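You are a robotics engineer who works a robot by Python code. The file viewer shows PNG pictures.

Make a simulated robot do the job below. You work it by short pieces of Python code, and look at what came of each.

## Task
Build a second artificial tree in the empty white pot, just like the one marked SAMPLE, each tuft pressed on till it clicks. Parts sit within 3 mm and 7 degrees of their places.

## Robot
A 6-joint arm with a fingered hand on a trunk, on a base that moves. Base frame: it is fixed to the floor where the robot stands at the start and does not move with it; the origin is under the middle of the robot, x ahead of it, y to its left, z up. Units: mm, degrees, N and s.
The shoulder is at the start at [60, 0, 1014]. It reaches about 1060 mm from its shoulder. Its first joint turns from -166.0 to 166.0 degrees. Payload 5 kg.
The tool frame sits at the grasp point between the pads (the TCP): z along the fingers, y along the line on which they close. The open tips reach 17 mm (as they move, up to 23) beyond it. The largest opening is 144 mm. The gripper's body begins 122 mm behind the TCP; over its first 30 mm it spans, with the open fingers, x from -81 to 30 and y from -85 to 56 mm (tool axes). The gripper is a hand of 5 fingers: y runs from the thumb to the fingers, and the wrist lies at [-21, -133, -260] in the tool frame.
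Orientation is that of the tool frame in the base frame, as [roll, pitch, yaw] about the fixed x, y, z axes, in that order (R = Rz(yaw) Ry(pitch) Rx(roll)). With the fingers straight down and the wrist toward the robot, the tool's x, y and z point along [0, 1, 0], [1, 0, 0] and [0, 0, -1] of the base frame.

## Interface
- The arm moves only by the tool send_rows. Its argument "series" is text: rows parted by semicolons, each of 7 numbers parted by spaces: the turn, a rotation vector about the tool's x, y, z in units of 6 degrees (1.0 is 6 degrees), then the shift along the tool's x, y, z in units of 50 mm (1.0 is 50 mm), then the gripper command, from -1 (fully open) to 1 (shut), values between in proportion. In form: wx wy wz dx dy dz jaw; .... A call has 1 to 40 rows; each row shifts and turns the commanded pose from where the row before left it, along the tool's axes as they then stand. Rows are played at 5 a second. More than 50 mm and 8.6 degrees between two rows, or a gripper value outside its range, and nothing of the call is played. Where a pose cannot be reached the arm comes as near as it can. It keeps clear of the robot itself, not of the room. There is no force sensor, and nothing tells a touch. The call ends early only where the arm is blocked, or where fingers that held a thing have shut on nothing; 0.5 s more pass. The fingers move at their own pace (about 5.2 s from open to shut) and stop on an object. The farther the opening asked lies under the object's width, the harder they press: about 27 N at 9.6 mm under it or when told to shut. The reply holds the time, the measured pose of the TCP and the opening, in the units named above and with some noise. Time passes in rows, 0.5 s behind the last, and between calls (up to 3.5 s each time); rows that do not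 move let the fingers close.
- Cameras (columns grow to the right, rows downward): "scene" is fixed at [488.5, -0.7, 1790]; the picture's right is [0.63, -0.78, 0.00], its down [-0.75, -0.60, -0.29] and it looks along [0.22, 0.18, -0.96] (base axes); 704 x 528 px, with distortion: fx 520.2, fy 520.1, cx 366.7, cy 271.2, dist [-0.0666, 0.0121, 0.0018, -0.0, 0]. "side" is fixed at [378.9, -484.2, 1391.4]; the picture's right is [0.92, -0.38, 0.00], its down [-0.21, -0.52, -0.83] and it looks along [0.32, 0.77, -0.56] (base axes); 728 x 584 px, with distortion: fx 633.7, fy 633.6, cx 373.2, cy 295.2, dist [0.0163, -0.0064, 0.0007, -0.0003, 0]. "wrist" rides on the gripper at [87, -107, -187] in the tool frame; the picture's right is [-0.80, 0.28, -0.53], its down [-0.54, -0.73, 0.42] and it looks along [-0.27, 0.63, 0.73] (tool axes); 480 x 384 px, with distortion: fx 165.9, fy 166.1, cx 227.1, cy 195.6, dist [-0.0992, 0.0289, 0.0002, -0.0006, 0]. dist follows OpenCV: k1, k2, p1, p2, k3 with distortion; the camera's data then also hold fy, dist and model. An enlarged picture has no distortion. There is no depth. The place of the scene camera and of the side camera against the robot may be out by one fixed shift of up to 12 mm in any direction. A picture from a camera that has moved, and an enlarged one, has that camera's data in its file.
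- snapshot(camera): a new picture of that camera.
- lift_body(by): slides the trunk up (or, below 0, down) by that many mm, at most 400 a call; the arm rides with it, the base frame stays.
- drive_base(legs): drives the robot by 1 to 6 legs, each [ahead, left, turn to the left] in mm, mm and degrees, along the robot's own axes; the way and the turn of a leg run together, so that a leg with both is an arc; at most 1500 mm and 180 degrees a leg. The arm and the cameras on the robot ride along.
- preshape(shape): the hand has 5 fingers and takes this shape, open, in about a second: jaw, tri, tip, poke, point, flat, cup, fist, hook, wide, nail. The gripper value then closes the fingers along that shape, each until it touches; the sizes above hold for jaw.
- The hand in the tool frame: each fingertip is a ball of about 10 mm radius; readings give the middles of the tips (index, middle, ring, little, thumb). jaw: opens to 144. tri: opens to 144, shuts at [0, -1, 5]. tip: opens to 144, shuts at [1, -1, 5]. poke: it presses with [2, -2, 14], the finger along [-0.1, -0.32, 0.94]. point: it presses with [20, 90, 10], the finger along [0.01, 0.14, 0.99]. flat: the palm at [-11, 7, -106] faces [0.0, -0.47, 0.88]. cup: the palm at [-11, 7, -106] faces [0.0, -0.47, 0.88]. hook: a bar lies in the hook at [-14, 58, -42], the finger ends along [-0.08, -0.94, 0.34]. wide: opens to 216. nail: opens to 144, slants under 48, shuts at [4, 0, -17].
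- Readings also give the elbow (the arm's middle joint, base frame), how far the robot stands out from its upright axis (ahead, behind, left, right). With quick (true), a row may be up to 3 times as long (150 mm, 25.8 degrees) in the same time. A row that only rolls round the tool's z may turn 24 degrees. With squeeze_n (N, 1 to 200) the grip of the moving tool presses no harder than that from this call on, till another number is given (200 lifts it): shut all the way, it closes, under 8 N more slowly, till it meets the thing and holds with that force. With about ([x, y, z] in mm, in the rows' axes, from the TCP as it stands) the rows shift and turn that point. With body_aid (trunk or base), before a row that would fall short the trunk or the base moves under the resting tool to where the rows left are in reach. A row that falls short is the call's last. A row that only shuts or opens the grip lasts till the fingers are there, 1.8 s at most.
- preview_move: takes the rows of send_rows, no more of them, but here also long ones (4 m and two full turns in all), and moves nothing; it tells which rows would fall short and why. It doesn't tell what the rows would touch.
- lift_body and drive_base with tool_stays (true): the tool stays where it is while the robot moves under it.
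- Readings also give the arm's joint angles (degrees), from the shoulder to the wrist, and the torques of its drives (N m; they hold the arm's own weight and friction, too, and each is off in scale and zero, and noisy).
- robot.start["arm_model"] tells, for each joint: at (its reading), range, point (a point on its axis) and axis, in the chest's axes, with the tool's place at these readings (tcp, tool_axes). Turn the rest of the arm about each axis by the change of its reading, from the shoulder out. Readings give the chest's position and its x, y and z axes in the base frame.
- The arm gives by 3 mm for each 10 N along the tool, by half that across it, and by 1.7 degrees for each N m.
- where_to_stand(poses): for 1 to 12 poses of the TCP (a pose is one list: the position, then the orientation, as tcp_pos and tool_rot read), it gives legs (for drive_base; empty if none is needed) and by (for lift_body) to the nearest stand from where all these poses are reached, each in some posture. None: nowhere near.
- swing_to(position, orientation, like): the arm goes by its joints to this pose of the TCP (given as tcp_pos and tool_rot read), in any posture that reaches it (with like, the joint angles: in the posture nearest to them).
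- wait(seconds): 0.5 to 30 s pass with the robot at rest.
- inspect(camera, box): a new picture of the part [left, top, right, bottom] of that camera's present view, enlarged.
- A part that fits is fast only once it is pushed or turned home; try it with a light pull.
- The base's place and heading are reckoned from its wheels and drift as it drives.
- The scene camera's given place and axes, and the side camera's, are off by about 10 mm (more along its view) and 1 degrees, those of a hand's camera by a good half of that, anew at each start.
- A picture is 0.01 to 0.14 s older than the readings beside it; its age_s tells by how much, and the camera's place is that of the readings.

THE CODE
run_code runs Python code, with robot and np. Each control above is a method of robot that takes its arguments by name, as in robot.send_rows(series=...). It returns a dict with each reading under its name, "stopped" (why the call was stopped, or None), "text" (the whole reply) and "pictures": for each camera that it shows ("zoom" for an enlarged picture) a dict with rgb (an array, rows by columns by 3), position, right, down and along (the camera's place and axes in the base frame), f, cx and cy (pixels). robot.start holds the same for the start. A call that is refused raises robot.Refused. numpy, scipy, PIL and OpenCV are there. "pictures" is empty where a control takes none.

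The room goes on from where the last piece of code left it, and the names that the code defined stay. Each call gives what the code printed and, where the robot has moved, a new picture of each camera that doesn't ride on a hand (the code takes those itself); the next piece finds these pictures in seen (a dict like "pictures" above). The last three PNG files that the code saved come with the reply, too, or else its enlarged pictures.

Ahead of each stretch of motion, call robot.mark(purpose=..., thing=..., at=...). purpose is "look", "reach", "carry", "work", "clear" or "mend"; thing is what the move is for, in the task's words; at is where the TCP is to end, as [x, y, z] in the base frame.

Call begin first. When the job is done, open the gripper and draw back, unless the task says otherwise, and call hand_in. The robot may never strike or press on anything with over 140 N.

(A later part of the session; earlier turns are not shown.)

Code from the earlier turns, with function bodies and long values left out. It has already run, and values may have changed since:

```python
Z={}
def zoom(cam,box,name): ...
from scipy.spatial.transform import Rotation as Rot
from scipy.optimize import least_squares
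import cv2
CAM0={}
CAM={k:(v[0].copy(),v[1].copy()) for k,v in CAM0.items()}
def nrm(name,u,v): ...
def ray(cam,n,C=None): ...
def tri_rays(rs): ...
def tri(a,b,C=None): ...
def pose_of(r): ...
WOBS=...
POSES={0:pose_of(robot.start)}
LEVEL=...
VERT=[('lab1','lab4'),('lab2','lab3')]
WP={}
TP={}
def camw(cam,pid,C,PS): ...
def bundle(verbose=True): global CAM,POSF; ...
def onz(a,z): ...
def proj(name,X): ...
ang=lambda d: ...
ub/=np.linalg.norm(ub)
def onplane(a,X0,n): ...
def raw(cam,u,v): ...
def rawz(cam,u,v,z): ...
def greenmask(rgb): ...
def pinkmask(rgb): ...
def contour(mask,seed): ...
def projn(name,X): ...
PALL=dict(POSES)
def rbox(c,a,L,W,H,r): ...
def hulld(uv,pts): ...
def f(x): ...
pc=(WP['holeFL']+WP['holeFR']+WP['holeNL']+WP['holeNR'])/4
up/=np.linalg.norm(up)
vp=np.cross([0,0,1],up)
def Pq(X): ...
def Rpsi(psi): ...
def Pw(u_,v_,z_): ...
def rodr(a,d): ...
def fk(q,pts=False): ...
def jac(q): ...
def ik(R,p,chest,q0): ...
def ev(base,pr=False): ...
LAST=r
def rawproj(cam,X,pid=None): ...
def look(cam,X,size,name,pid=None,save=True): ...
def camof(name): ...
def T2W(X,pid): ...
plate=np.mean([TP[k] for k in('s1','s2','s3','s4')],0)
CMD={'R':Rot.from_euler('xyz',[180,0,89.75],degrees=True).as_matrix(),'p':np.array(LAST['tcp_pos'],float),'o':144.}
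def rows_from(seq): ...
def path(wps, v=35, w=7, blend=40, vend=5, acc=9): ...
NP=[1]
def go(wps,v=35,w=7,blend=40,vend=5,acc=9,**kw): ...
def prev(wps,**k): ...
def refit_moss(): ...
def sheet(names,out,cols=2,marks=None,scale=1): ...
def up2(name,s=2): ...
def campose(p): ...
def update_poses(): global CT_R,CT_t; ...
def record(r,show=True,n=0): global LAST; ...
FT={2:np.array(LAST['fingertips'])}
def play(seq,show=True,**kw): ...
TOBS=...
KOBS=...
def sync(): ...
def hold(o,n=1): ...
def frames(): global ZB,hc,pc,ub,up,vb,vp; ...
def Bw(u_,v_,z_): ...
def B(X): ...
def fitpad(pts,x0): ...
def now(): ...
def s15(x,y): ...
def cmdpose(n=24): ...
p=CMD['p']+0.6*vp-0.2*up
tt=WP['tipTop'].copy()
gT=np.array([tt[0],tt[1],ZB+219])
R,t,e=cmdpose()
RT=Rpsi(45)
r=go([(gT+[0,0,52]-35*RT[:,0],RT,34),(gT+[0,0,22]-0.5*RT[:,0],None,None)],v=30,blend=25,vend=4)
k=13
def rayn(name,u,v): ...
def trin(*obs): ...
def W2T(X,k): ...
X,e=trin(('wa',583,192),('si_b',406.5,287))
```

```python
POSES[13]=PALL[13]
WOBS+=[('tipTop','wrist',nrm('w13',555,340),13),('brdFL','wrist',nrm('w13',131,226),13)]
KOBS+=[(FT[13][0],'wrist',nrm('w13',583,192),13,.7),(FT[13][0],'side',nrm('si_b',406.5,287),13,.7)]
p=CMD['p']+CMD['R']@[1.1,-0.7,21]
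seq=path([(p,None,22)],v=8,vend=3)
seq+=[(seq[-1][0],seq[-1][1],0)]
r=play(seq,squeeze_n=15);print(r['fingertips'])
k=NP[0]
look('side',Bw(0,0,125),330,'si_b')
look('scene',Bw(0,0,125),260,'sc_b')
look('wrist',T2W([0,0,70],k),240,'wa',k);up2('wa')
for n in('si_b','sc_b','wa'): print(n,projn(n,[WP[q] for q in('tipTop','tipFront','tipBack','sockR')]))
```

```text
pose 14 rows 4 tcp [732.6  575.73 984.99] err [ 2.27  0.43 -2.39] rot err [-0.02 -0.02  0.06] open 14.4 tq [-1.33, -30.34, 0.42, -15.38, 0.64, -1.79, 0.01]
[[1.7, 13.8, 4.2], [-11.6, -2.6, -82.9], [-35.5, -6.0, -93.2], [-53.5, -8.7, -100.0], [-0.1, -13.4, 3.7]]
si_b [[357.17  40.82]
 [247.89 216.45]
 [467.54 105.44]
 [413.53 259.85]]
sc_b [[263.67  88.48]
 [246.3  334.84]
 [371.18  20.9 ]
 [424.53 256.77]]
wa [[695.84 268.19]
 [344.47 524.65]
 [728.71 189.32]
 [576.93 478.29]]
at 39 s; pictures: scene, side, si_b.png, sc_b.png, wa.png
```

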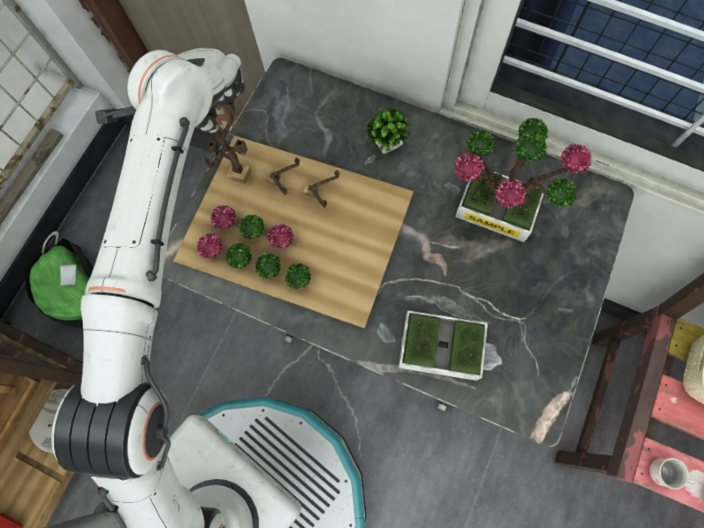

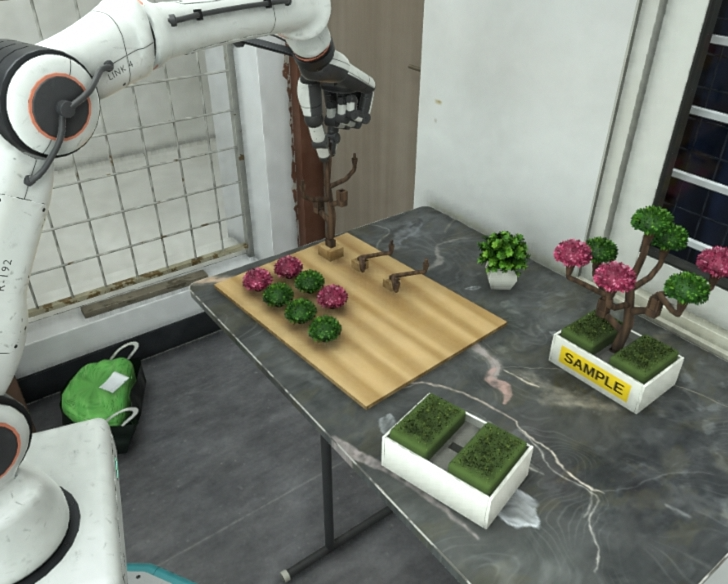

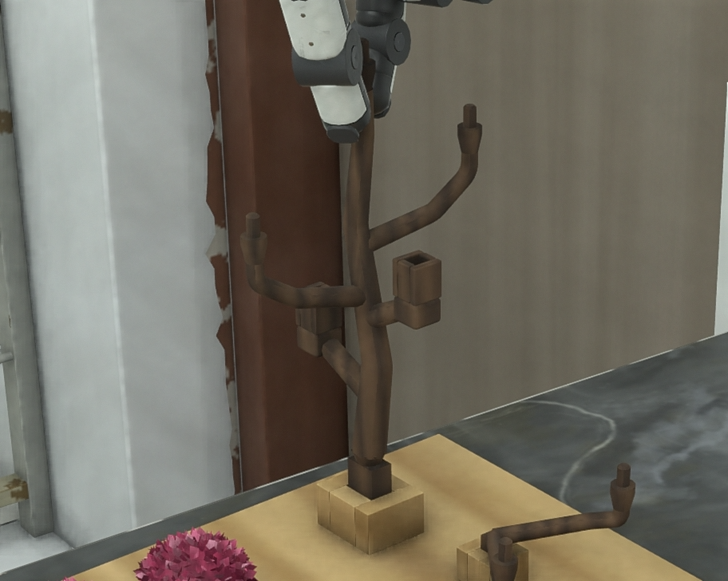

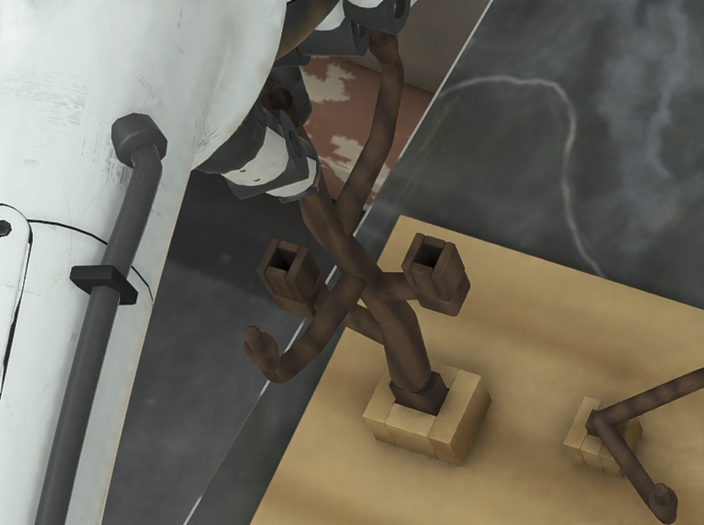

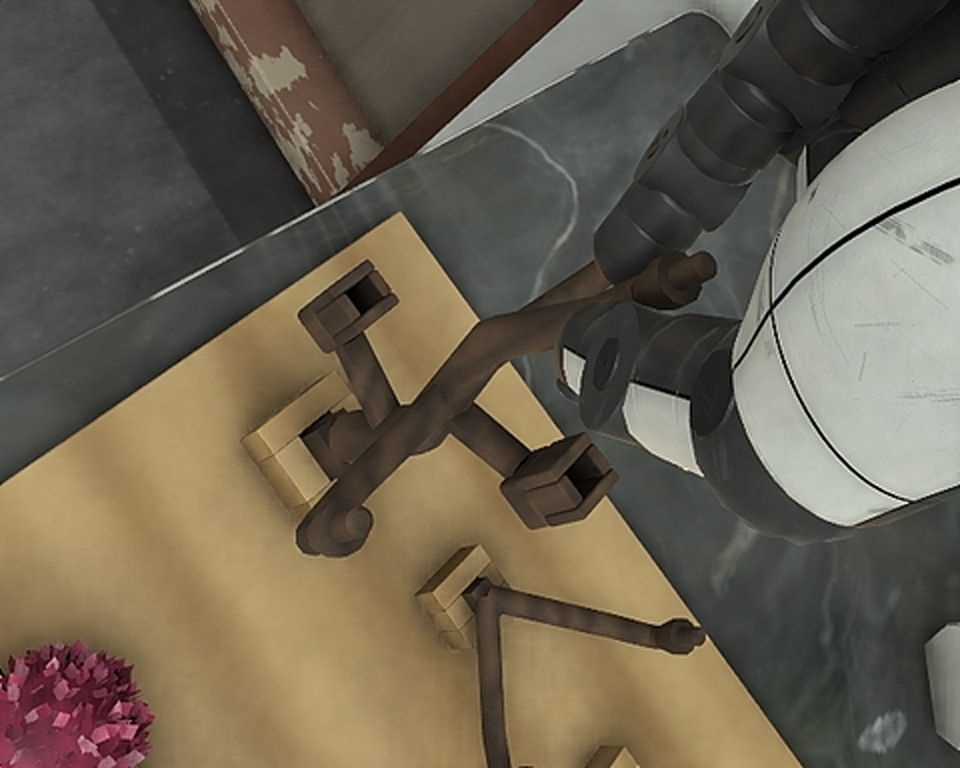

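```python
robot.mark(purpose='carry',thing='trunk',at=list(Pw(0,0,182)))
dpsi=ang(up)-ang(ub);print(dpsi)
RT2=Rpsi(45+dpsi)
wp=[(CMD['p']+[0,0,78],None,None),(Pw(0,0,264),RT2,None),(Pw(0,0,246),None,None)]
seq=path(wp,v=26,blend=30,vend=4,acc=4)
print(robot.preview_move(series=rows_from(seq[:40]))['text'][:60])
r=play(seq);print(r['fingertips'],r['joint angles'])
k=NP[0]
look('side',Pw(0,0,130),330,'si_b')
look('scene',Pw(0,0,90),220,'sc_b')
look('wrist',T2W([0,0,90],k),240,'wa',k);up2('wa')
```

```text
10.146718130709118
every row is in reach
fingertips at the last pose, as now be
pose 15 rows 31 tcp [ 697.98    0.11 1044.11] err [-2.11 -1.39 -1.99] rot err [ 0.01  0.37 -0.19] open 9.2 tq [-1.75, -24.76, 0.56, -13.12, 2.58, 0.98, -0.01]
[[2.0, 13.0, 4.1], [-11.6, -2.6, -82.9], [-35.5, -6.0, -93.2], [-53.5, -8.7, -100.0], [1.3, -12.8, 2.7]] [27.7, 15.9, 0.0, 69.6, 1.6, 108.7, -116.4]
at 45 s; pictures: scene, side, si_b.png, sc_b.png, wa.png
```

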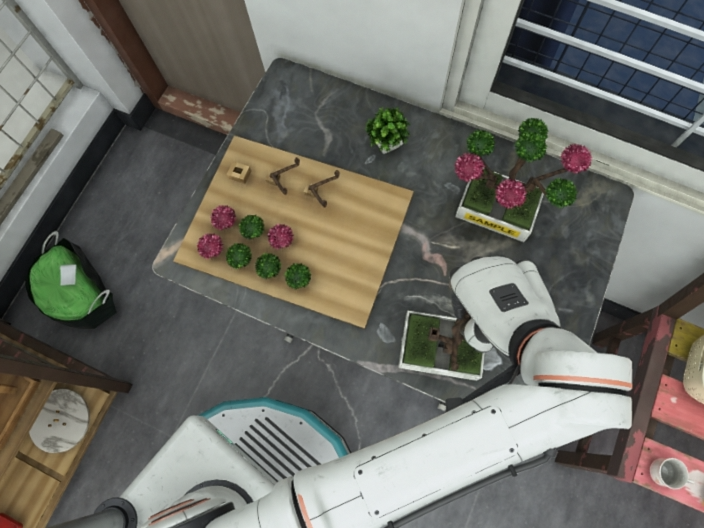

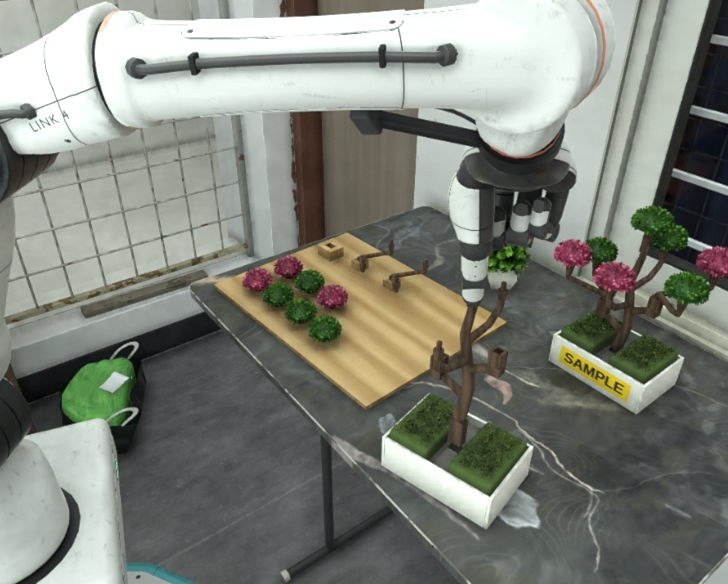

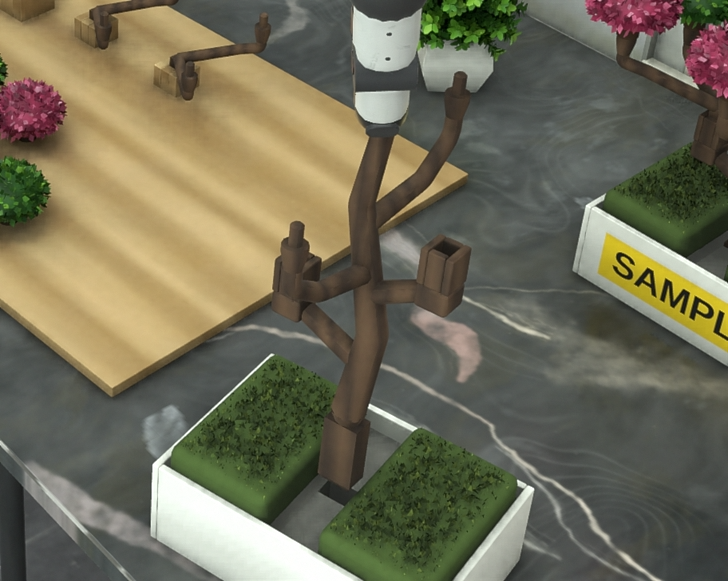

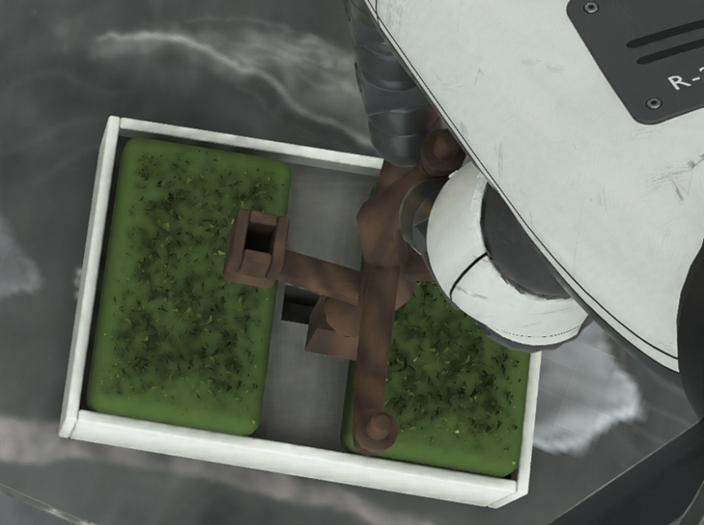

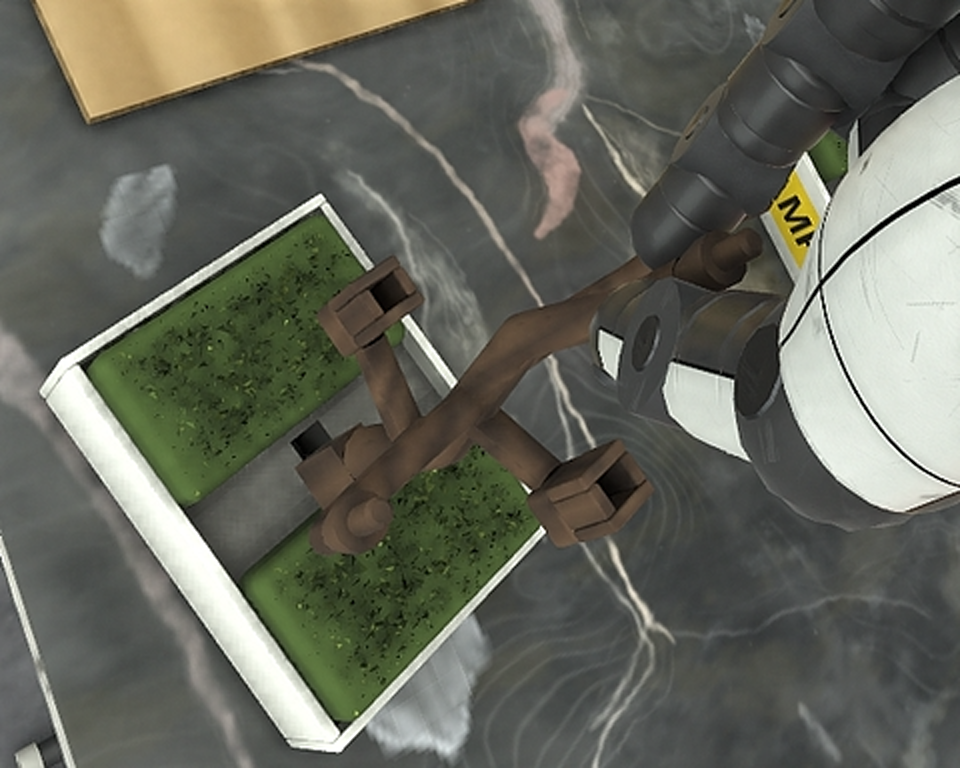

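```python
look('side',Pw(3,-3,25),100,'si_f')
look('scene',Pw(0,-3,25),90,'sc_f')
look('wrist',Pw(0,-3,25),110,'wf',15);up2('wf')
look('scene',T2W(plate,15),110,'sc_pl15',save=False)
```

```text
at 45 s; pictures: si_f.png, sc_f.png, wf.png
```

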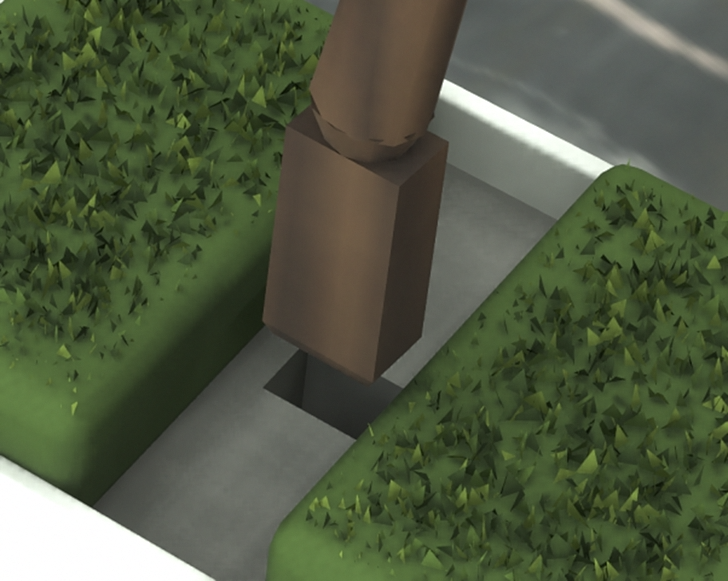

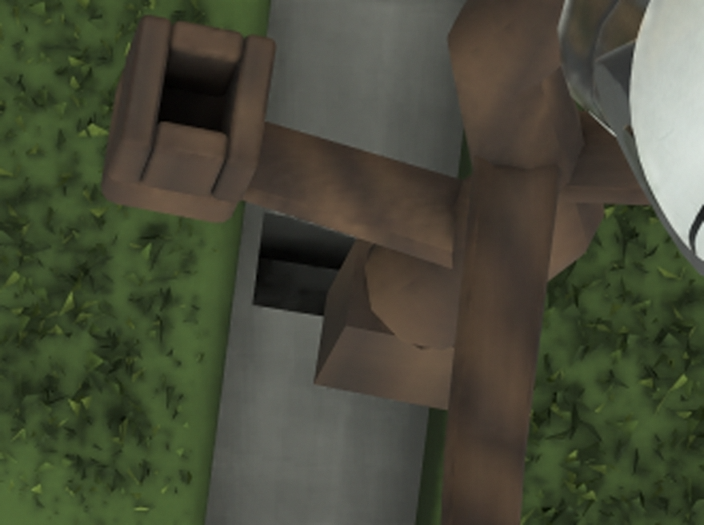

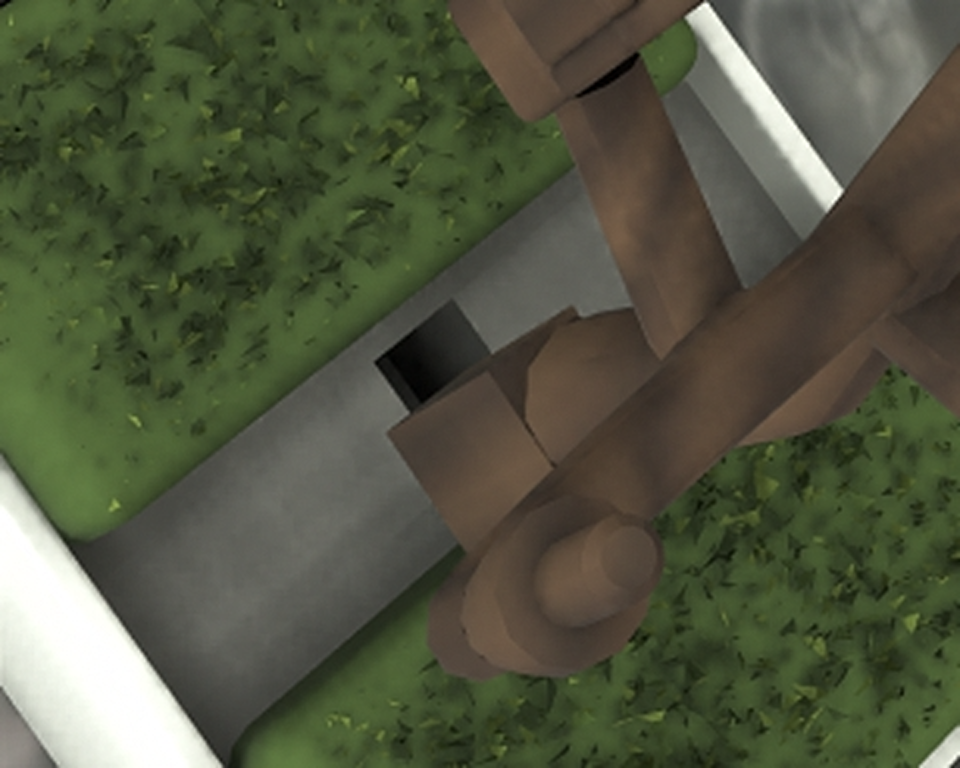

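```python
POSES[15]=PALL[15];Z['w15']=Z['wf'];Z['w15a']=Z['wa']
WOBS+=[('holeFL','wrist',nrm('w15',453,298),15),('holeNL','wrist',nrm('w15',373,363),15),('potFL','wrist',nrm('w15a',322,193),15),('brdNR','wrist',nrm('w15a',89,121),15)]
print(projn('sc_b',[T2W(TP[s_],15) for s_ in TP]))
TOBS+=[('s1','scene',nrm('sc_b',654.5,103.5),15),('s2','scene',nrm('sc_b',591,7.5),15)]
update_poses();s=bundle();frames()
for k in POSES: print(k,POSF[k][1]-POSES[k][1],np.degrees(Rot.from_matrix(POSF[k][0]@POSES[k][0].T).as_rotvec()))
def PV(): return {**PALL,**POSF}
def projn(name,X):
    p=Z[name];R,t=camw(camof(name),p.get('pid'),CAM,PV());q=(np.atleast_2d(X)-t)@R;return q[:,:2]/q[:,2:]*p['f']+[p['cx'],p['cy']]
def rayn(name,u,v):
    p=Z[name];R,t=camw(camof(name),p.get('pid'),CAM,PV());d=R@np.r_[nrm(name,u,v),1];return t,d/np.linalg.norm(d)
for nm,obs in [('holeNL',[('si_f',262.5,388),('sc_f',253,305),('wf',373,363)]),('botNL',[('si_f',263,322),('sc_f',314,383),('wf',388,434)]),('topNL',[('si_f',286.5,125),('sc_f',349,325),('wf',488,372)]),('topFL',[('sc_f',359,238),('wf',574,305)]),
 ('front',[('si_b',297.5,226),('sc_b',380,427),('wf',630,556)]),('top',[('sc_b',443,143),('wa',750,241)]),('sockL',[('sc_f',197,93),('wa',390,292)]),('sockR',[('si_b',446.5,248.5),('wa',621,481)])]:
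    X,e=trin(*obs);print(nm,Pq(X),round(e,2))
for kk in ['tipTop','tipBack','tipFront','sockR']: print(kk,B(WP[kk]))
for kk in ['holeFL','holeFR','holeNR','holeNL']: print(kk,Pq(WP[kk]))
```

```text
[[657.51 107.83]
 [594.65  11.22]
 [702.08 -19.71]
 [768.78  73.8 ]]
cam in tool [  87.01 -106.98 -185.39] [0.61 0.67 0.77]
cost 56.42818687776988 n 203
[[ 0.6   0.01 -0.06  1.64 12.29  9.99]
 [ 0.36 -0.96  0.19  2.97  7.7   6.17]
 [-0.41 -0.28  0.07  5.66 -5.85 -9.41]]
[[0.06 0.06 0.05 1.13 1.06 0.84]
 [0.05 0.05 0.05 1.03 0.86 1.06]
 [0.09 0.08 0.09 0.55 0.52 0.56]]
 big ('b2far', 'wrist', 1, array([ 0.82, -0.07]))
 big ('brdNL', 'wrist', 1, array([ 0.62, -0.95]))
 big ('potFL', 'wrist', 15, array([-0.61,  0.56]))
 big ('brdNR', 'wrist', 15, array([ 0.7 , -0.59]))
 big ('K', 'side', 0, array([-2.27, -0.7 ]))
 big ('K', 'side', 0, array([1.12, 0.08]))
 big ('K', 'side', 0, array([0.05, 0.78]))
 big ('K', 'scene', 0, array([-0.11, -0.97]))
 big ('K', 'side', 1, array([-1.02, -0.48]))
 big ('K', 'wrist', 1, array([-1.04, -0.32]))
 big ('K', 'wrist', 1, array([-1.15,  0.6 ]))
holeFL [701.43  12.25 800.25] [0.5  0.44 0.58]
tipTop [ 731.54  574.94 1009.79] [0.43 0.47 0.54]
0 [0.16 0.3  0.88] [-0.07  0.02 -0.01]
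1 [ 0.31 -0.59 -0.49] [ 0.01 -0.07 -0.01]
2 [-0.57  0.36 -0.42] [ 0.12 -0.06  0.03]
4 [-0.09  0.25 -0.08] [-0.08  0.01  0.  ]
7 [0.01 0.06 0.17] [0.05 0.02 0.02]
8 [ 0.19 -0.79  0.06] [-0.03 -0.01  0.01]
13 [-0.08  0.12 -0.09] [0.01 0.03 0.01]
15 [ 0.06  0.25 -0.06] [-0.06 -0.01 -0.06]
holeNL [-9.21 -6.32  0.08] 0.11
botNL [ -3.18 -19.18  27.86] 1.87
topNL [ -3.92 -17.25  62.91] 1.58
topFL [-4.78 -8.68 74.  ] 0.25
front [ -0.19 -65.19 206.06] 2.53
top [ -0.8   -0.88 268.64] 1.39
sockL [-32.8   -7.47 142.19] 0.7
sockR [ 38.46  -4.24 176.81] 1.22
tipTop [  0.24  -0.52 241.93]
tipBack [  0.34  61.5  198.02]
tipFront [  0.52 -62.67 177.86]
sockR [ 36.3   -0.18 152.09]
holeFL [-9.24  6.2  -0.02]
holeFR [9.06 6.21 0.03]
holeNR [ 9.26 -6.24  0.01]
holeNL [-9.08 -6.17 -0.02]
at 45 s; pictures: none, as the robot has not moved
```

```python
print([(n,Z[n]['age_s']) for n in('si_f','sc_f','wf','si_b','sc_b','wa')],LAST['time'])
print('side+scene',Pq(trin(('si_f',263,322),('sc_f',314,383))[0]),trin(('si_f',263,322),('sc_f',314,383))[1],'side+wrist',Pq(trin(('si_f',263,322),('wf',388,434))[0]),trin(('si_f',263,322),('wf',388,434))[1])
r=robot.wait(seconds=0.5);k=record(r);print(r['time'],r['fingertips'])
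look('side',Pw(3,-3,25),100,'si_f2')
look('scene',Pw(0,-3,25),90,'sc_f2')
look('wrist',Pw(0,-3,25),110,'wf2',k);up2('wf2')
```

```text
[('si_f', 0.059), ('sc_f', 0.078), ('wf', 0.023), ('si_b', 0.059), ('sc_b', 0.078), ('wa', 0.023)] 45.4
side+scene [ -3.08 -19.84  28.15] 0.020746032398857677 side+wrist [ -3.43 -18.25  26.79] 0.924227552528472
pose 16 rows 0 tcp [ 697.66    1.19 1043.93] err [-2.43 -0.31 -2.16] rot err [-0.14  0.34 -0.18] open 9.2 tq [-1.11, -24.18, 0.38, -13.59, 2.48, 1.02, 0.0]
45.9 [[2.0, 13.0, 4.1], [-11.6, -2.6, -82.9], [-35.5, -6.0, -93.2], [-53.5, -8.7, -100.0], [1.3, -12.8, 2.7]]
at 46 s; pictures: scene, side, si_f2.png, sc_f2.png, wf2.png
```

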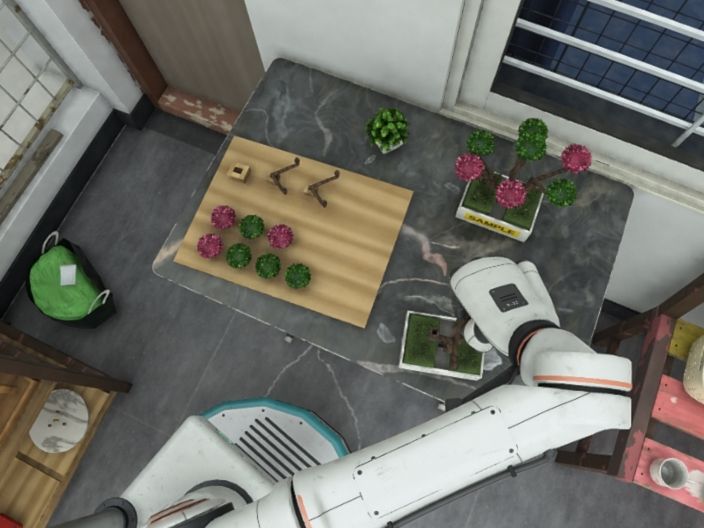

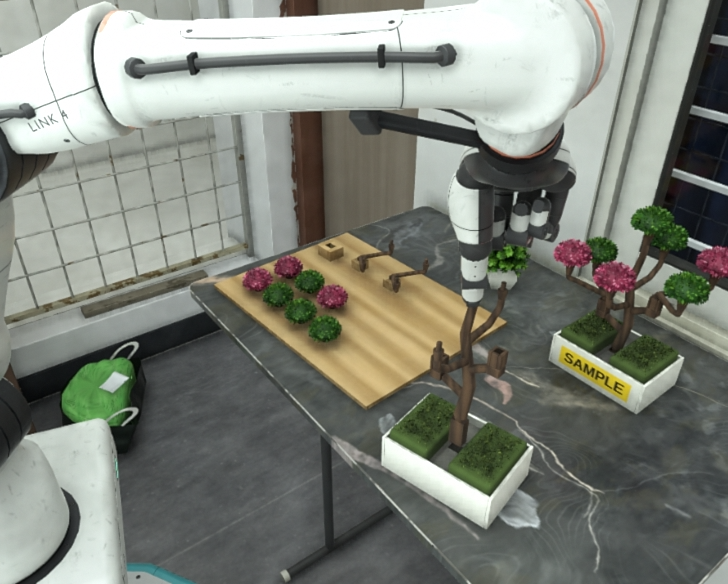

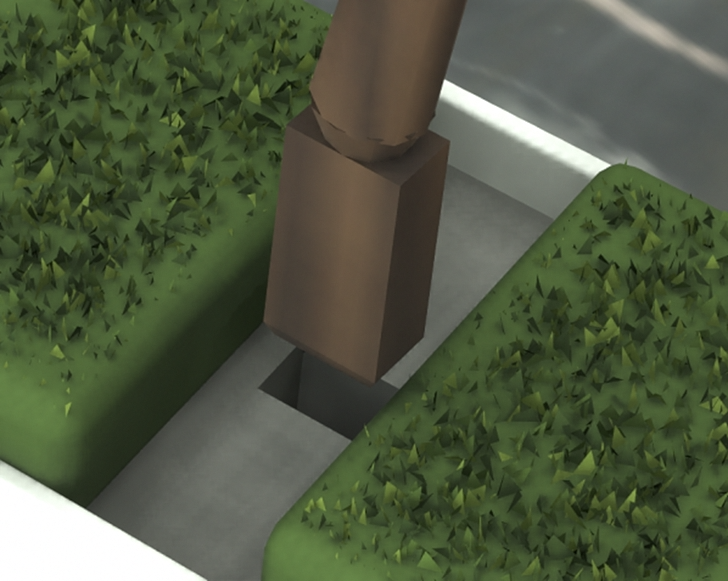

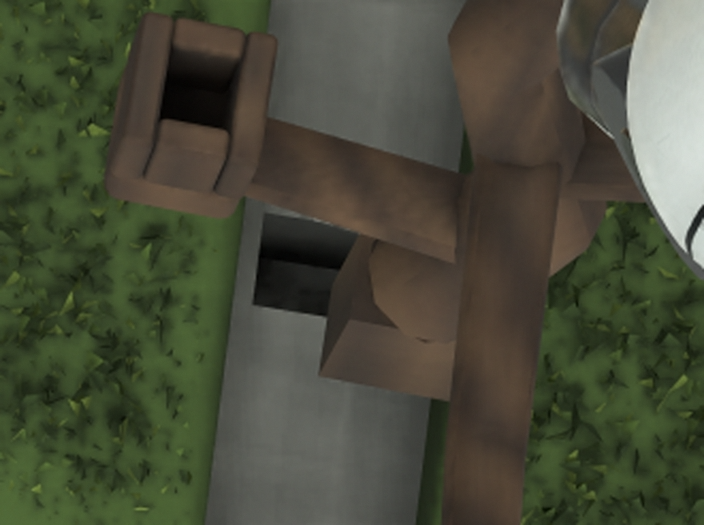

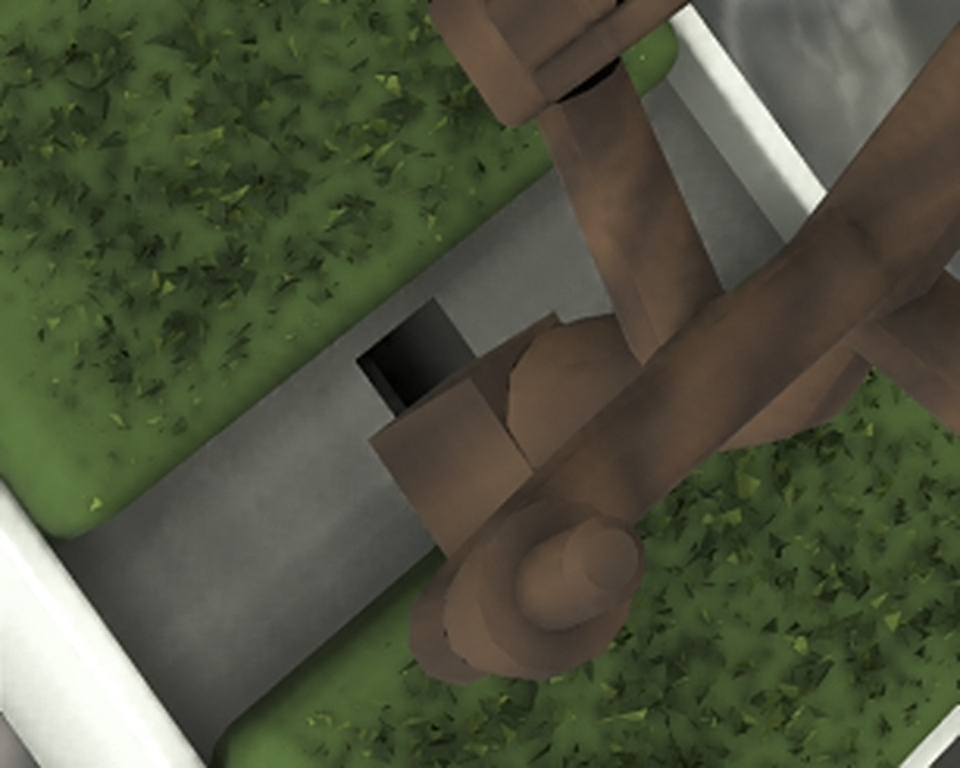

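```python
# drop the unsettled pose from the fit
WOBS=[o for o in WOBS if o[3]!=15];TOBS=[o for o in TOBS if o[3]!=15];POSES.pop(15)
POSES[16]=PALL[16];Z['w16']=Z['wf2']
WOBS+=[('holeFL','wrist',nrm('w16',433,297),16),('holeNL','wrist',nrm('w16',355,361),16)]
bundle(False);frames()
look('side',Pw(0,0,190),170,'si_b')
look('scene',Pw(0,-20,200),150,'sc_b')
look('wrist',Pw(0,-10,190),170,'wa',16);up2('wa')
for nm,obs in [('holeNL',[('si_f2',257.5,389),('sc_f2',253,305),('wf2',355,361)]),('botNL',[('si_f2',264,322),('sc_f2',319,375),('wf2',368,440)]),('topNL',[('si_f2',287,125),('sc_f2',352,319),('wf2',469,378)]),
 ]:
    X,e=trin(*obs);print(nm,Pq(X),round(e,2))
```

```text
holeNL [-9.24 -6.23 -0.06] 0.17
botNL [ -2.67 -18.7   27.56] 0.34
topNL [ -3.52 -16.82  62.36] 0.5
at 46 s; pictures: si_b.png, sc_b.png, wa.png
```

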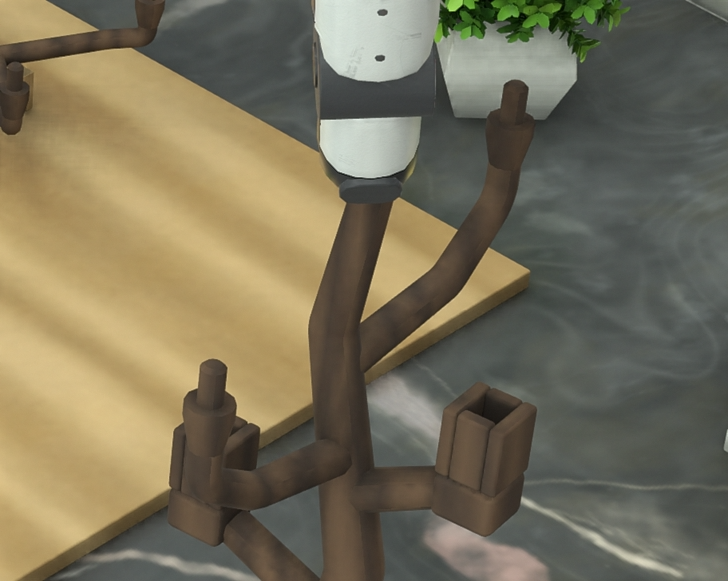

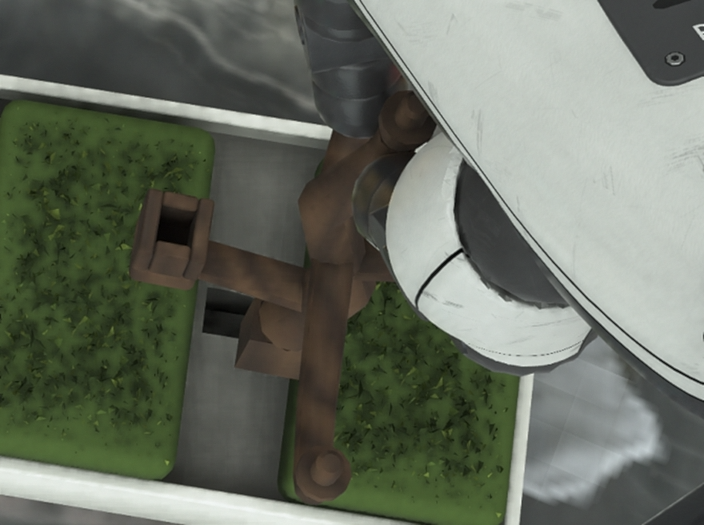

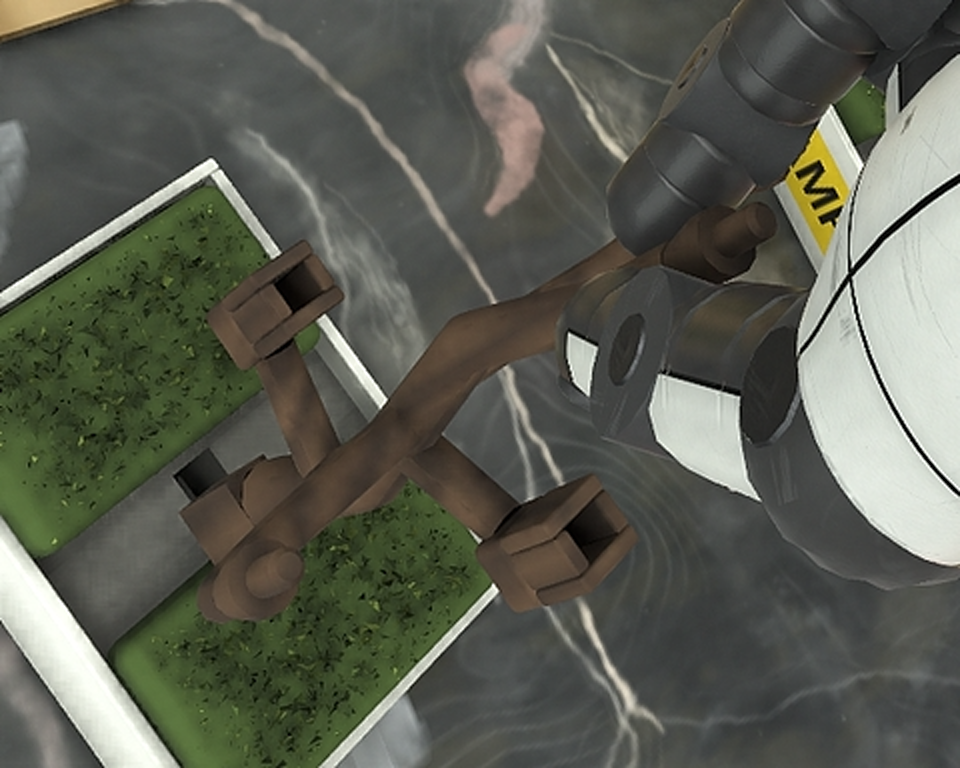

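```python
TM={'top':[0,0,242.2],'back':[0,62.1,198],'front':[0,-62.1,178],'sockR':[36,0,152.1],'sockL':[-36,0,112.1],'bNL':[-8.9,-5.9,2],'bNR':[8.9,-5.9,2],'bFR':[8.9,5.9,2],'tNL':[-8.9,-5.9,37.3],'tNR':[8.9,-5.9,37.3],'tFR':[8.9,5.9,37.3],'tFL':[-8.9,5.9,37.3]}
def fitpose(M,obs,R0,t0,pr=True):
    def f(x):
        R=Rot.from_rotvec(np.radians(x[:3])).as_matrix()@R0;r=[]
        for key,n,u_,v_ in obs:
            o,d=rayn(n,u_,v_);r+=list(np.cross(R@np.array(M[key],float)+t0+x[3:]-o,d))
        return np.array(r)
    s=least_squares(f,np.zeros(6),loss='soft_l1',f_scale=.4);R=Rot.from_rotvec(np.radians(s.x[:3])).as_matrix()@R0
    if pr: print('res',[(o[0],o[1],round(float(e),2)) for o,e in zip(obs,np.linalg.norm(s.fun.reshape(-1,3),axis=1))])
    return R,t0+s.x[3:]
RP=np.c_[up,vp,[0,0,1]]
obs=[('bNL','si_f2',264,322),('bNL','sc_f2',319,375),('bNL','wf2',368,440),('tNL','si_f2',287,125),('tNL','sc_f2',352,319),('tNL','wf2',469,378),('tNR','si_f2',400,185),('tFR','si_f2',449.5,140),('bNR','si_f2',376,379),('bFR','si_f2',425,334),('tFL','wf2',555,311),
('front','si_b',213.5,366),('front','sc_b',326.5,468),('front','wf2',609,559),('back','si_b',516.5,86),('top','sc_b',408,109),('top','wa',760,218),('sockR','si_b',496,406),('sockL','sc_f2',198,88),('sockR','wa',597,531),('sockL','wa',301,284)]
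Rt,tt=fitpose(TM,obs,RP,Pw(5,-12,26))
def rel(R,R0): return np.degrees(Rot.from_matrix(R0.T@R).as_rotvec())
print(Pq(tt),rel(Rt,RP))
```

```text
res [('bNL', 'si_f2', 0.34), ('bNL', 'sc_f2', 0.1), ('bNL', 'wf2', 0.17), ('tNL', 'si_f2', 0.23), ('tNL', 'sc_f2', 0.37), ('tNL', 'wf2', 0.4), ('tNR', 'si_f2', 0.19), ('tFR', 'si_f2', 0.09), ('bNR', 'si_f2', 0.81), ('bFR', 'si_f2', 0.77), ('tFL', 'wf2', 0.03), ('front', 'si_b', 0.31), ('front', 'sc_b', 1.12), ('front', 'wf2', 0.42), ('back', 'si_b', 0.82), ('top', 'sc_b', 1.73), ('top', 'wa', 0.39), ('sockR', 'si_b', 1.39), ('sockL', 'sc_f2', 0.13), ('sockR', 'wa', 0.94), ('sockL', 'wa', 0.84)]
[  6.55 -12.99  25.  ] [-3.2  -1.66 -1.95]
at 46 s; pictures: none, as the robot has not moved
```

```python
print(now()[1],PALL[16][1],Z['wf2']['position'],Z['wa']['position'])
import itertools
for key in('front','top','sockR','sockL','bNL','tNL'):
    oo=[o[1:] for o in obs if o[0]==key]
    for a,b in itertools.combinations(oo,2):
        X,e=trin(a,b);print(key,a[0],b[0],Pq(X),round(e,2),(X-tt)@Rt)
print(projn('sc_b',WP['holeNL']),projn('wa',[WP['holeNL'],WP['holeFL'],WP['potFL']]),projn('si_b',[WP['brdFR'],WP['b2near']]),projn('sc_b',T2W(TP['s1'],16)))
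```

```text
[ 697.66    1.19 1043.93] [ 697.66    1.19 1043.93] [ 566.1  -36.  1230.2] [ 566.1  -36.  1230.2]
front si_b sc_b [ -0.6  -65.59 206.05] 1.16 [  0.   -62.75 177.93]
front si_b wf2 [ -0.55 -64.38 205.51] 0.2 [ -0.   -61.51 177.46]
front sc_b wf2 [ -1.94 -67.06 213.7 ] 0.38 [ -1.06 -64.68 185.52]
top sc_b wa [ -1.33  -1.1  268.48] 0.78 [ -1.01  -1.87 243.88]
sockR si_b wa [ 39.16  -4.55 177.65] 0.3 [ 36.84   1.12 151.91]
sockL sc_f2 wa [-32.82  -6.29 139.47] 0.27 [-36.14  -1.01 115.72]
bNL si_f2 sc_f2 [ -2.66 -18.66  27.56] 0.25 [-8.94 -6.12  2.49]
bNL si_f2 wf2 [ -2.72 -18.8   27.61] 0.0 [-8.99 -6.27  2.54]
bNL sc_f2 wf2 [ -2.52 -18.41  26.41] 0.19 [-8.85 -5.8   1.35]
tNL si_f2 sc_f2 [ -3.41 -16.82  62.46] 0.29 [-8.71 -6.24 37.44]
tNL si_f2 wf2 [ -3.65 -16.83  62.26] 0.15 [-8.95 -6.24 37.26]
tNL sc_f2 wf2 [ -3.43 -16.63  61.66] 0.44 [-8.76 -6.01 36.66]
[[202.58 332.1 ]] [[173.29 477.11]
 [208.42 448.06]
 [212.24 159.38]] [[529.38 271.3 ]
 [ 15.07  65.98]] [[671.6  60. ]]
at 46 s; pictures: none, as the robot has not moved
```

```python
for n in('si_b','sc_b','wa','si_f2','sc_f2'): Z[n+'_16']=Z[n]
for key in('front','top','sockR','sockL','bNL','tNL'):
    for o in obs:
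        if o[0]==key: WOBS.append((key+'16',camof(o[1]),nrm(*o[1:]),16 if camof(o[1])=='wrist' else None))
WOBS.append(('potFL','wrist',nrm('wa',212,157),16));TOBS.append(('s1','scene',nrm('sc_b',675,59.5),16))
KF={'scene':np.zeros(4),'side':np.zeros(4),'wrist':np.zeros(4)}
def corr(n,k): return (n+k[2:4]/100)*(1+k[0]/100+k[1]/100*(n@n))
def bundle(verbose=True,sf=(0.5,0.3,0.3,0.3),sp=(0.08,0.3)):
    global CAM,POSF,KF
    wn=sorted({o[0] for o in WOBS});tn=sorted({o[0] for o in TOBS});pn=sorted(POSES)
    def init(name,obs,tool):
        rs=[]
        for o in obs:
            if o[0]!=name: continue
            R,t=camw(o[1],o[3],CAM,POSES);d=R@np.r_[o[2],1];d/=np.linalg.norm(d)
            if tool: Rp,tp=POSES[o[3]];t=Rp.T@(t-tp);d=Rp.T@d
            rs.append((t,d))
        return tri_rays(rs)[0]
    x0=np.r_[np.zeros(30),np.concatenate([init(n,WOBS,0) for n in wn]),np.concatenate([init(n,TOBS,1) for n in tn]),np.zeros(6*len(pn))]
    rv=lambda a:cv2.Rodrigues(np.radians(a))[0]
    def unpack(x):
        C={};K={}
        for i,k in enumerate(('scene','side','wrist')):
            C[k]=(rv(x[6*i:6*i+3])@CAM0[k][0],CAM0[k][1]+x[6*i+3:6*i+6]);K[k]=x[18+4*i:22+4*i]
        j=30;W={n:x[j+3*i:j+3*i+3] for i,n in enumerate(wn)};j+=3*len(wn)
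        T={n:x[j+3*i:j+3*i+3] for i,n in enumerate(tn)};j+=3*len(tn)
        PS={n:(rv(x[j+6*i:j+6*i+3])@POSES[n][0],POSES[n][1]+x[j+6*i+3:j+6*i+6]) for i,n in enumerate(pn)}
        return C,W,T,PS,x[j:],K
    def pr(Rt,X,n):
        q=Rt[0].T@(X-Rt[1]);return (q[:2]/q[2]-n)*q[2]
    def res(x,detail=False):
        C,W,T,PS,dp,K=unpack(x);r=[];D=[]
        for i in range(2): r+=list(x[6*i:6*i+3]/0.8)+list(x[6*i+3:6*i+6]/10)
        r+=list(x[12:15]/0.5)+list(x[15:18]/6)+list((x[18:30].reshape(3,4)/sf).ravel())
        for nm,cam,n,pid in WOBS: e=pr(camw(cam,pid,C,PS),W[nm],corr(n,K[cam]));r+=list(e/(0.25 if cam!='wrist' else (0.8 if pid==1 else 0.3)));D.append((nm,cam,pid,e))
        for nm,cam,n,pid in TOBS: e=pr(camw(cam,pid,C,PS),PS[pid][0]@T[nm]+PS[pid][1],corr(n,K[cam]));r+=list(e/0.25);D.append((nm,cam,pid,e))
        for X,cam,n,pid,s in KOBS: e=pr(camw(cam,pid,C,PS),PS[pid][0]@X+PS[pid][1],corr(n,K[cam]));r+=list(e/s);D.append(('K',cam,pid,e))
        for L in LEVEL:
            z=np.array([W[n][2] for n in L]);r+=list((z-z.mean())/0.15)
        for a,b in VERT: r+=list((W[a][:2]-W[b][:2])/0.2)
        dp=dp.reshape(-1,6)/np.array([[4 if n==0 else (2 if n<16 else 1)] for n in pn]);r+=list((dp[:,:3]/sp[0]).ravel())+list((dp[:,3:]/sp[1]).ravel())
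        return D if detail else np.array(r)
    s=least_squares(res,x0,method='lm')
    C,W,T,PS,dp,K=unpack(s.x);CAM=C;WP.update(W);TP.update(T);POSF=PS;KF=K
    sd=np.sqrt(np.diag(np.linalg.inv(s.jac.T@s.jac)))
    if verbose:
        print('cost',s.cost,'n',len(s.fun)-len(x0));print(s.x[:18].reshape(3,6));print(s.x[18:30].reshape(3,4),sd[18:30].reshape(3,4))
        for d in res(s.x,True):
            if np.linalg.norm(d[3])>0.45 and d[3] is not None and d[2] not in(0,1): print(' big',d)
        for k in pn: print(k,dp.reshape(-1,6)[pn.index(k)])
    return s
def rayn(name,u,v):
    p=Z[name];R,t=camw(camof(name),p.get('pid'),CAM,PV());d=R@np.r_[corr(nrm(name,u,v),KF[camof(name)]),1];return t,d/np.linalg.norm(d)
def projn(name,X):
    p=Z[name];R,t=camw(camof(name),p.get('pid'),CAM,PV());q=(np.atleast_2d(X)-t)@R;n=q[:,:2]/q[:,2:];k=KF[camof(name)]
    n=n/(1+k[0]/100+k[1]/100*(n**2).sum(1,keepdims=True))-k[2:4]/100;return n*p['f']+[p['cx'],p['cy']]
s=bundle();frames();RP=np.c_[up,vp,[0,0,1]]
for kk in ['tipTop','tipBack','tipFront','sockR']: print(kk,B(WP[kk]))
print(np.linalg.norm(WP['potFR']-WP['potFL']),np.linalg.norm(WP['brdFR']-WP['brdFL']),np.linalg.norm(WP['brdFR']-WP['brdNR']),pc,ZB)
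for key in('front','top','sockR','sockL','bNL','tNL'): print(key,Pq(WP[key+'16']))
Rt,tt=fitpose(TM,obs,RP,Pw(5,-12,26));print(Pq(tt),rel(Rt,RP))
```

```text
cost 55.39269868714902 n 211
[[ 0.61  0.18 -0.07  3.44 12.21  9.02]
 [ 0.35 -0.77  0.33  4.5  11.46  5.6 ]
 [-0.34 -0.35  0.07  6.21 -5.98 -9.97]]
[[ 0.04  0.07  0.01 -0.11]
 [ 0.24  0.01  0.34  0.01]
 [-0.08 -0.07 -0.    0.01]] [[0.26 0.26 0.2  0.23]
 [0.26 0.24 0.2  0.25]
 [0.3  0.21 0.24 0.2 ]]
 big ('lab2', 'scene', None, array([0.3 , 0.48]))
 big ('lab3', 'scene', None, array([-0.27, -0.5 ]))
 big ('front16', 'scene', None, array([ 0.36, -0.51]))
 big ('front16', 'wrist', 16, array([-0.38,  0.34]))
 big ('K', 'wrist', 13, array([ 0.63, -0.42]))
 big ('K', 'side', 13, array([ 0.19, -0.62]))
0 [-0.09  0.06 -0.05  0.73  0.37  1.56]
1 [ 0.02 -0.03 -0.05  0.5  -0.4  -0.11]
2 [ 0.1  -0.05 -0.01 -0.76  0.58 -0.3 ]
4 [-0.16 -0.03 -0.01 -0.19  0.56 -0.07]
7 [ 0.05 -0.08 -0.05 -0.25  0.12  0.18]
8 [-0.03 -0.01  0.    0.29 -0.68  0.12]
13 [ 0.06  0.11  0.05  0.02  0.25 -0.15]
16 [ 0.01 -0.02  0.02  0.04 -0.15 -0.03]
tipTop [  0.48  -0.25 241.65]
tipBack [  0.42  61.76 197.51]
tipFront [  0.85 -62.52 177.85]
sockR [ 36.54  -0.09 151.93]
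154.9109348866604 428.26761014768084 317.7924739346788 [699.88   1.61 801.22] 767.9210011084231
front [ -0.31 -65.13 206.03]
top [ -0.88  -0.67 267.45]
sockR [ 39.28  -4.82 177.81]
sockL [-32.48  -6.01 138.41]
bNL [ -2.57 -18.75  27.79]
tNL [ -3.36 -16.87  62.56]
res [('bNL', 'si_f2', 0.39), ('bNL', 'sc_f2', 0.05), ('bNL', 'wf2', 0.21), ('tNL', 'si_f2', 0.22), ('tNL', 'sc_f2', 0.29), ('tNL', 'wf2', 0.46), ('tNR', 'si_f2', 0.19), ('tFR', 'si_f2', 0.11), ('bNR', 'si_f2', 0.9), ('bFR', 'si_f2', 0.82), ('tFL', 'wf2', 0.12), ('front', 'si_b', 0.38), ('front', 'sc_b', 0.71), ('front', 'wf2', 0.36), ('back', 'si_b', 1.16), ('top', 'sc_b', 1.43), ('top', 'wa', 0.66), ('sockR', 'si_b', 1.21), ('sockL', 'sc_f2', 0.06), ('sockR', 'wa', 0.76), ('sockL', 'wa', 0.66)]
[  6.65 -13.04  25.16] [-3.17 -1.61 -1.92]
at 46 s; pictures: none, as the robot has not moved
```

```python
for w_ in(0.5,0.6,0.5):
    r=robot.wait(seconds=w_);k=record(r);print(r['time'],r['chest position'],r['chest axes'][2])
look('side',Pw(0,0,190),170,'si_b')
look('scene',Pw(0,-20,200),150,'sc_b')
look('wrist',Pw(0,-10,190),170,'wa',k);up2('wa')
for n in('si_b','sc_b','wa'): print(Z[n]['age_s'],Z[n]['cx']-Z[n+'_16']['cx'],Z[n]['cy']-Z[n+'_16']['cy'],Z[n]['f']-Z[n+'_16']['f'])
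```

```text
pose 17 rows 0 tcp [ 697.75    1.2  1043.83] err [-2.34 -0.3  -2.27] rot err [-0.14  0.34 -0.18] open 9.2 tq [-1.4, -24.11, 0.29, -13.6, 2.45, 1.08, 0.0]
46.4 [102.7, 132.9, 904.8] [0.001, -0.0002, 1.0]
pose 18 rows 0 tcp [ 697.74    1.21 1043.82] err [-2.36 -0.3  -2.27] rot err [-0.14  0.35 -0.18] open 9.2 tq [-1.36, -24.55, 0.48, -13.07, 2.48, 1.05, -0.06]
47.0 [102.7, 132.9, 904.8] [0.001, -0.0002, 1.0]
pose 19 rows 0 tcp [ 697.74    1.21 1043.92] err [-2.35 -0.3  -2.17] rot err [-0.14  0.34 -0.18] open 9.2 tq [-1.48, -24.5, 0.64, -13.65, 2.48, 1.1, 0.0]
47.5 [102.7, 132.9, 904.8] [0.001, -0.0002, 1.0]
0.064 -7.800000000000011 3.3999999999999773 -23.299999999999727
0.083 0.0 3.5 0.0
0.028 0.0 0.0 0.0
at 48 s; pictures: scene, side, si_b.png, sc_b.png, wa.png
```

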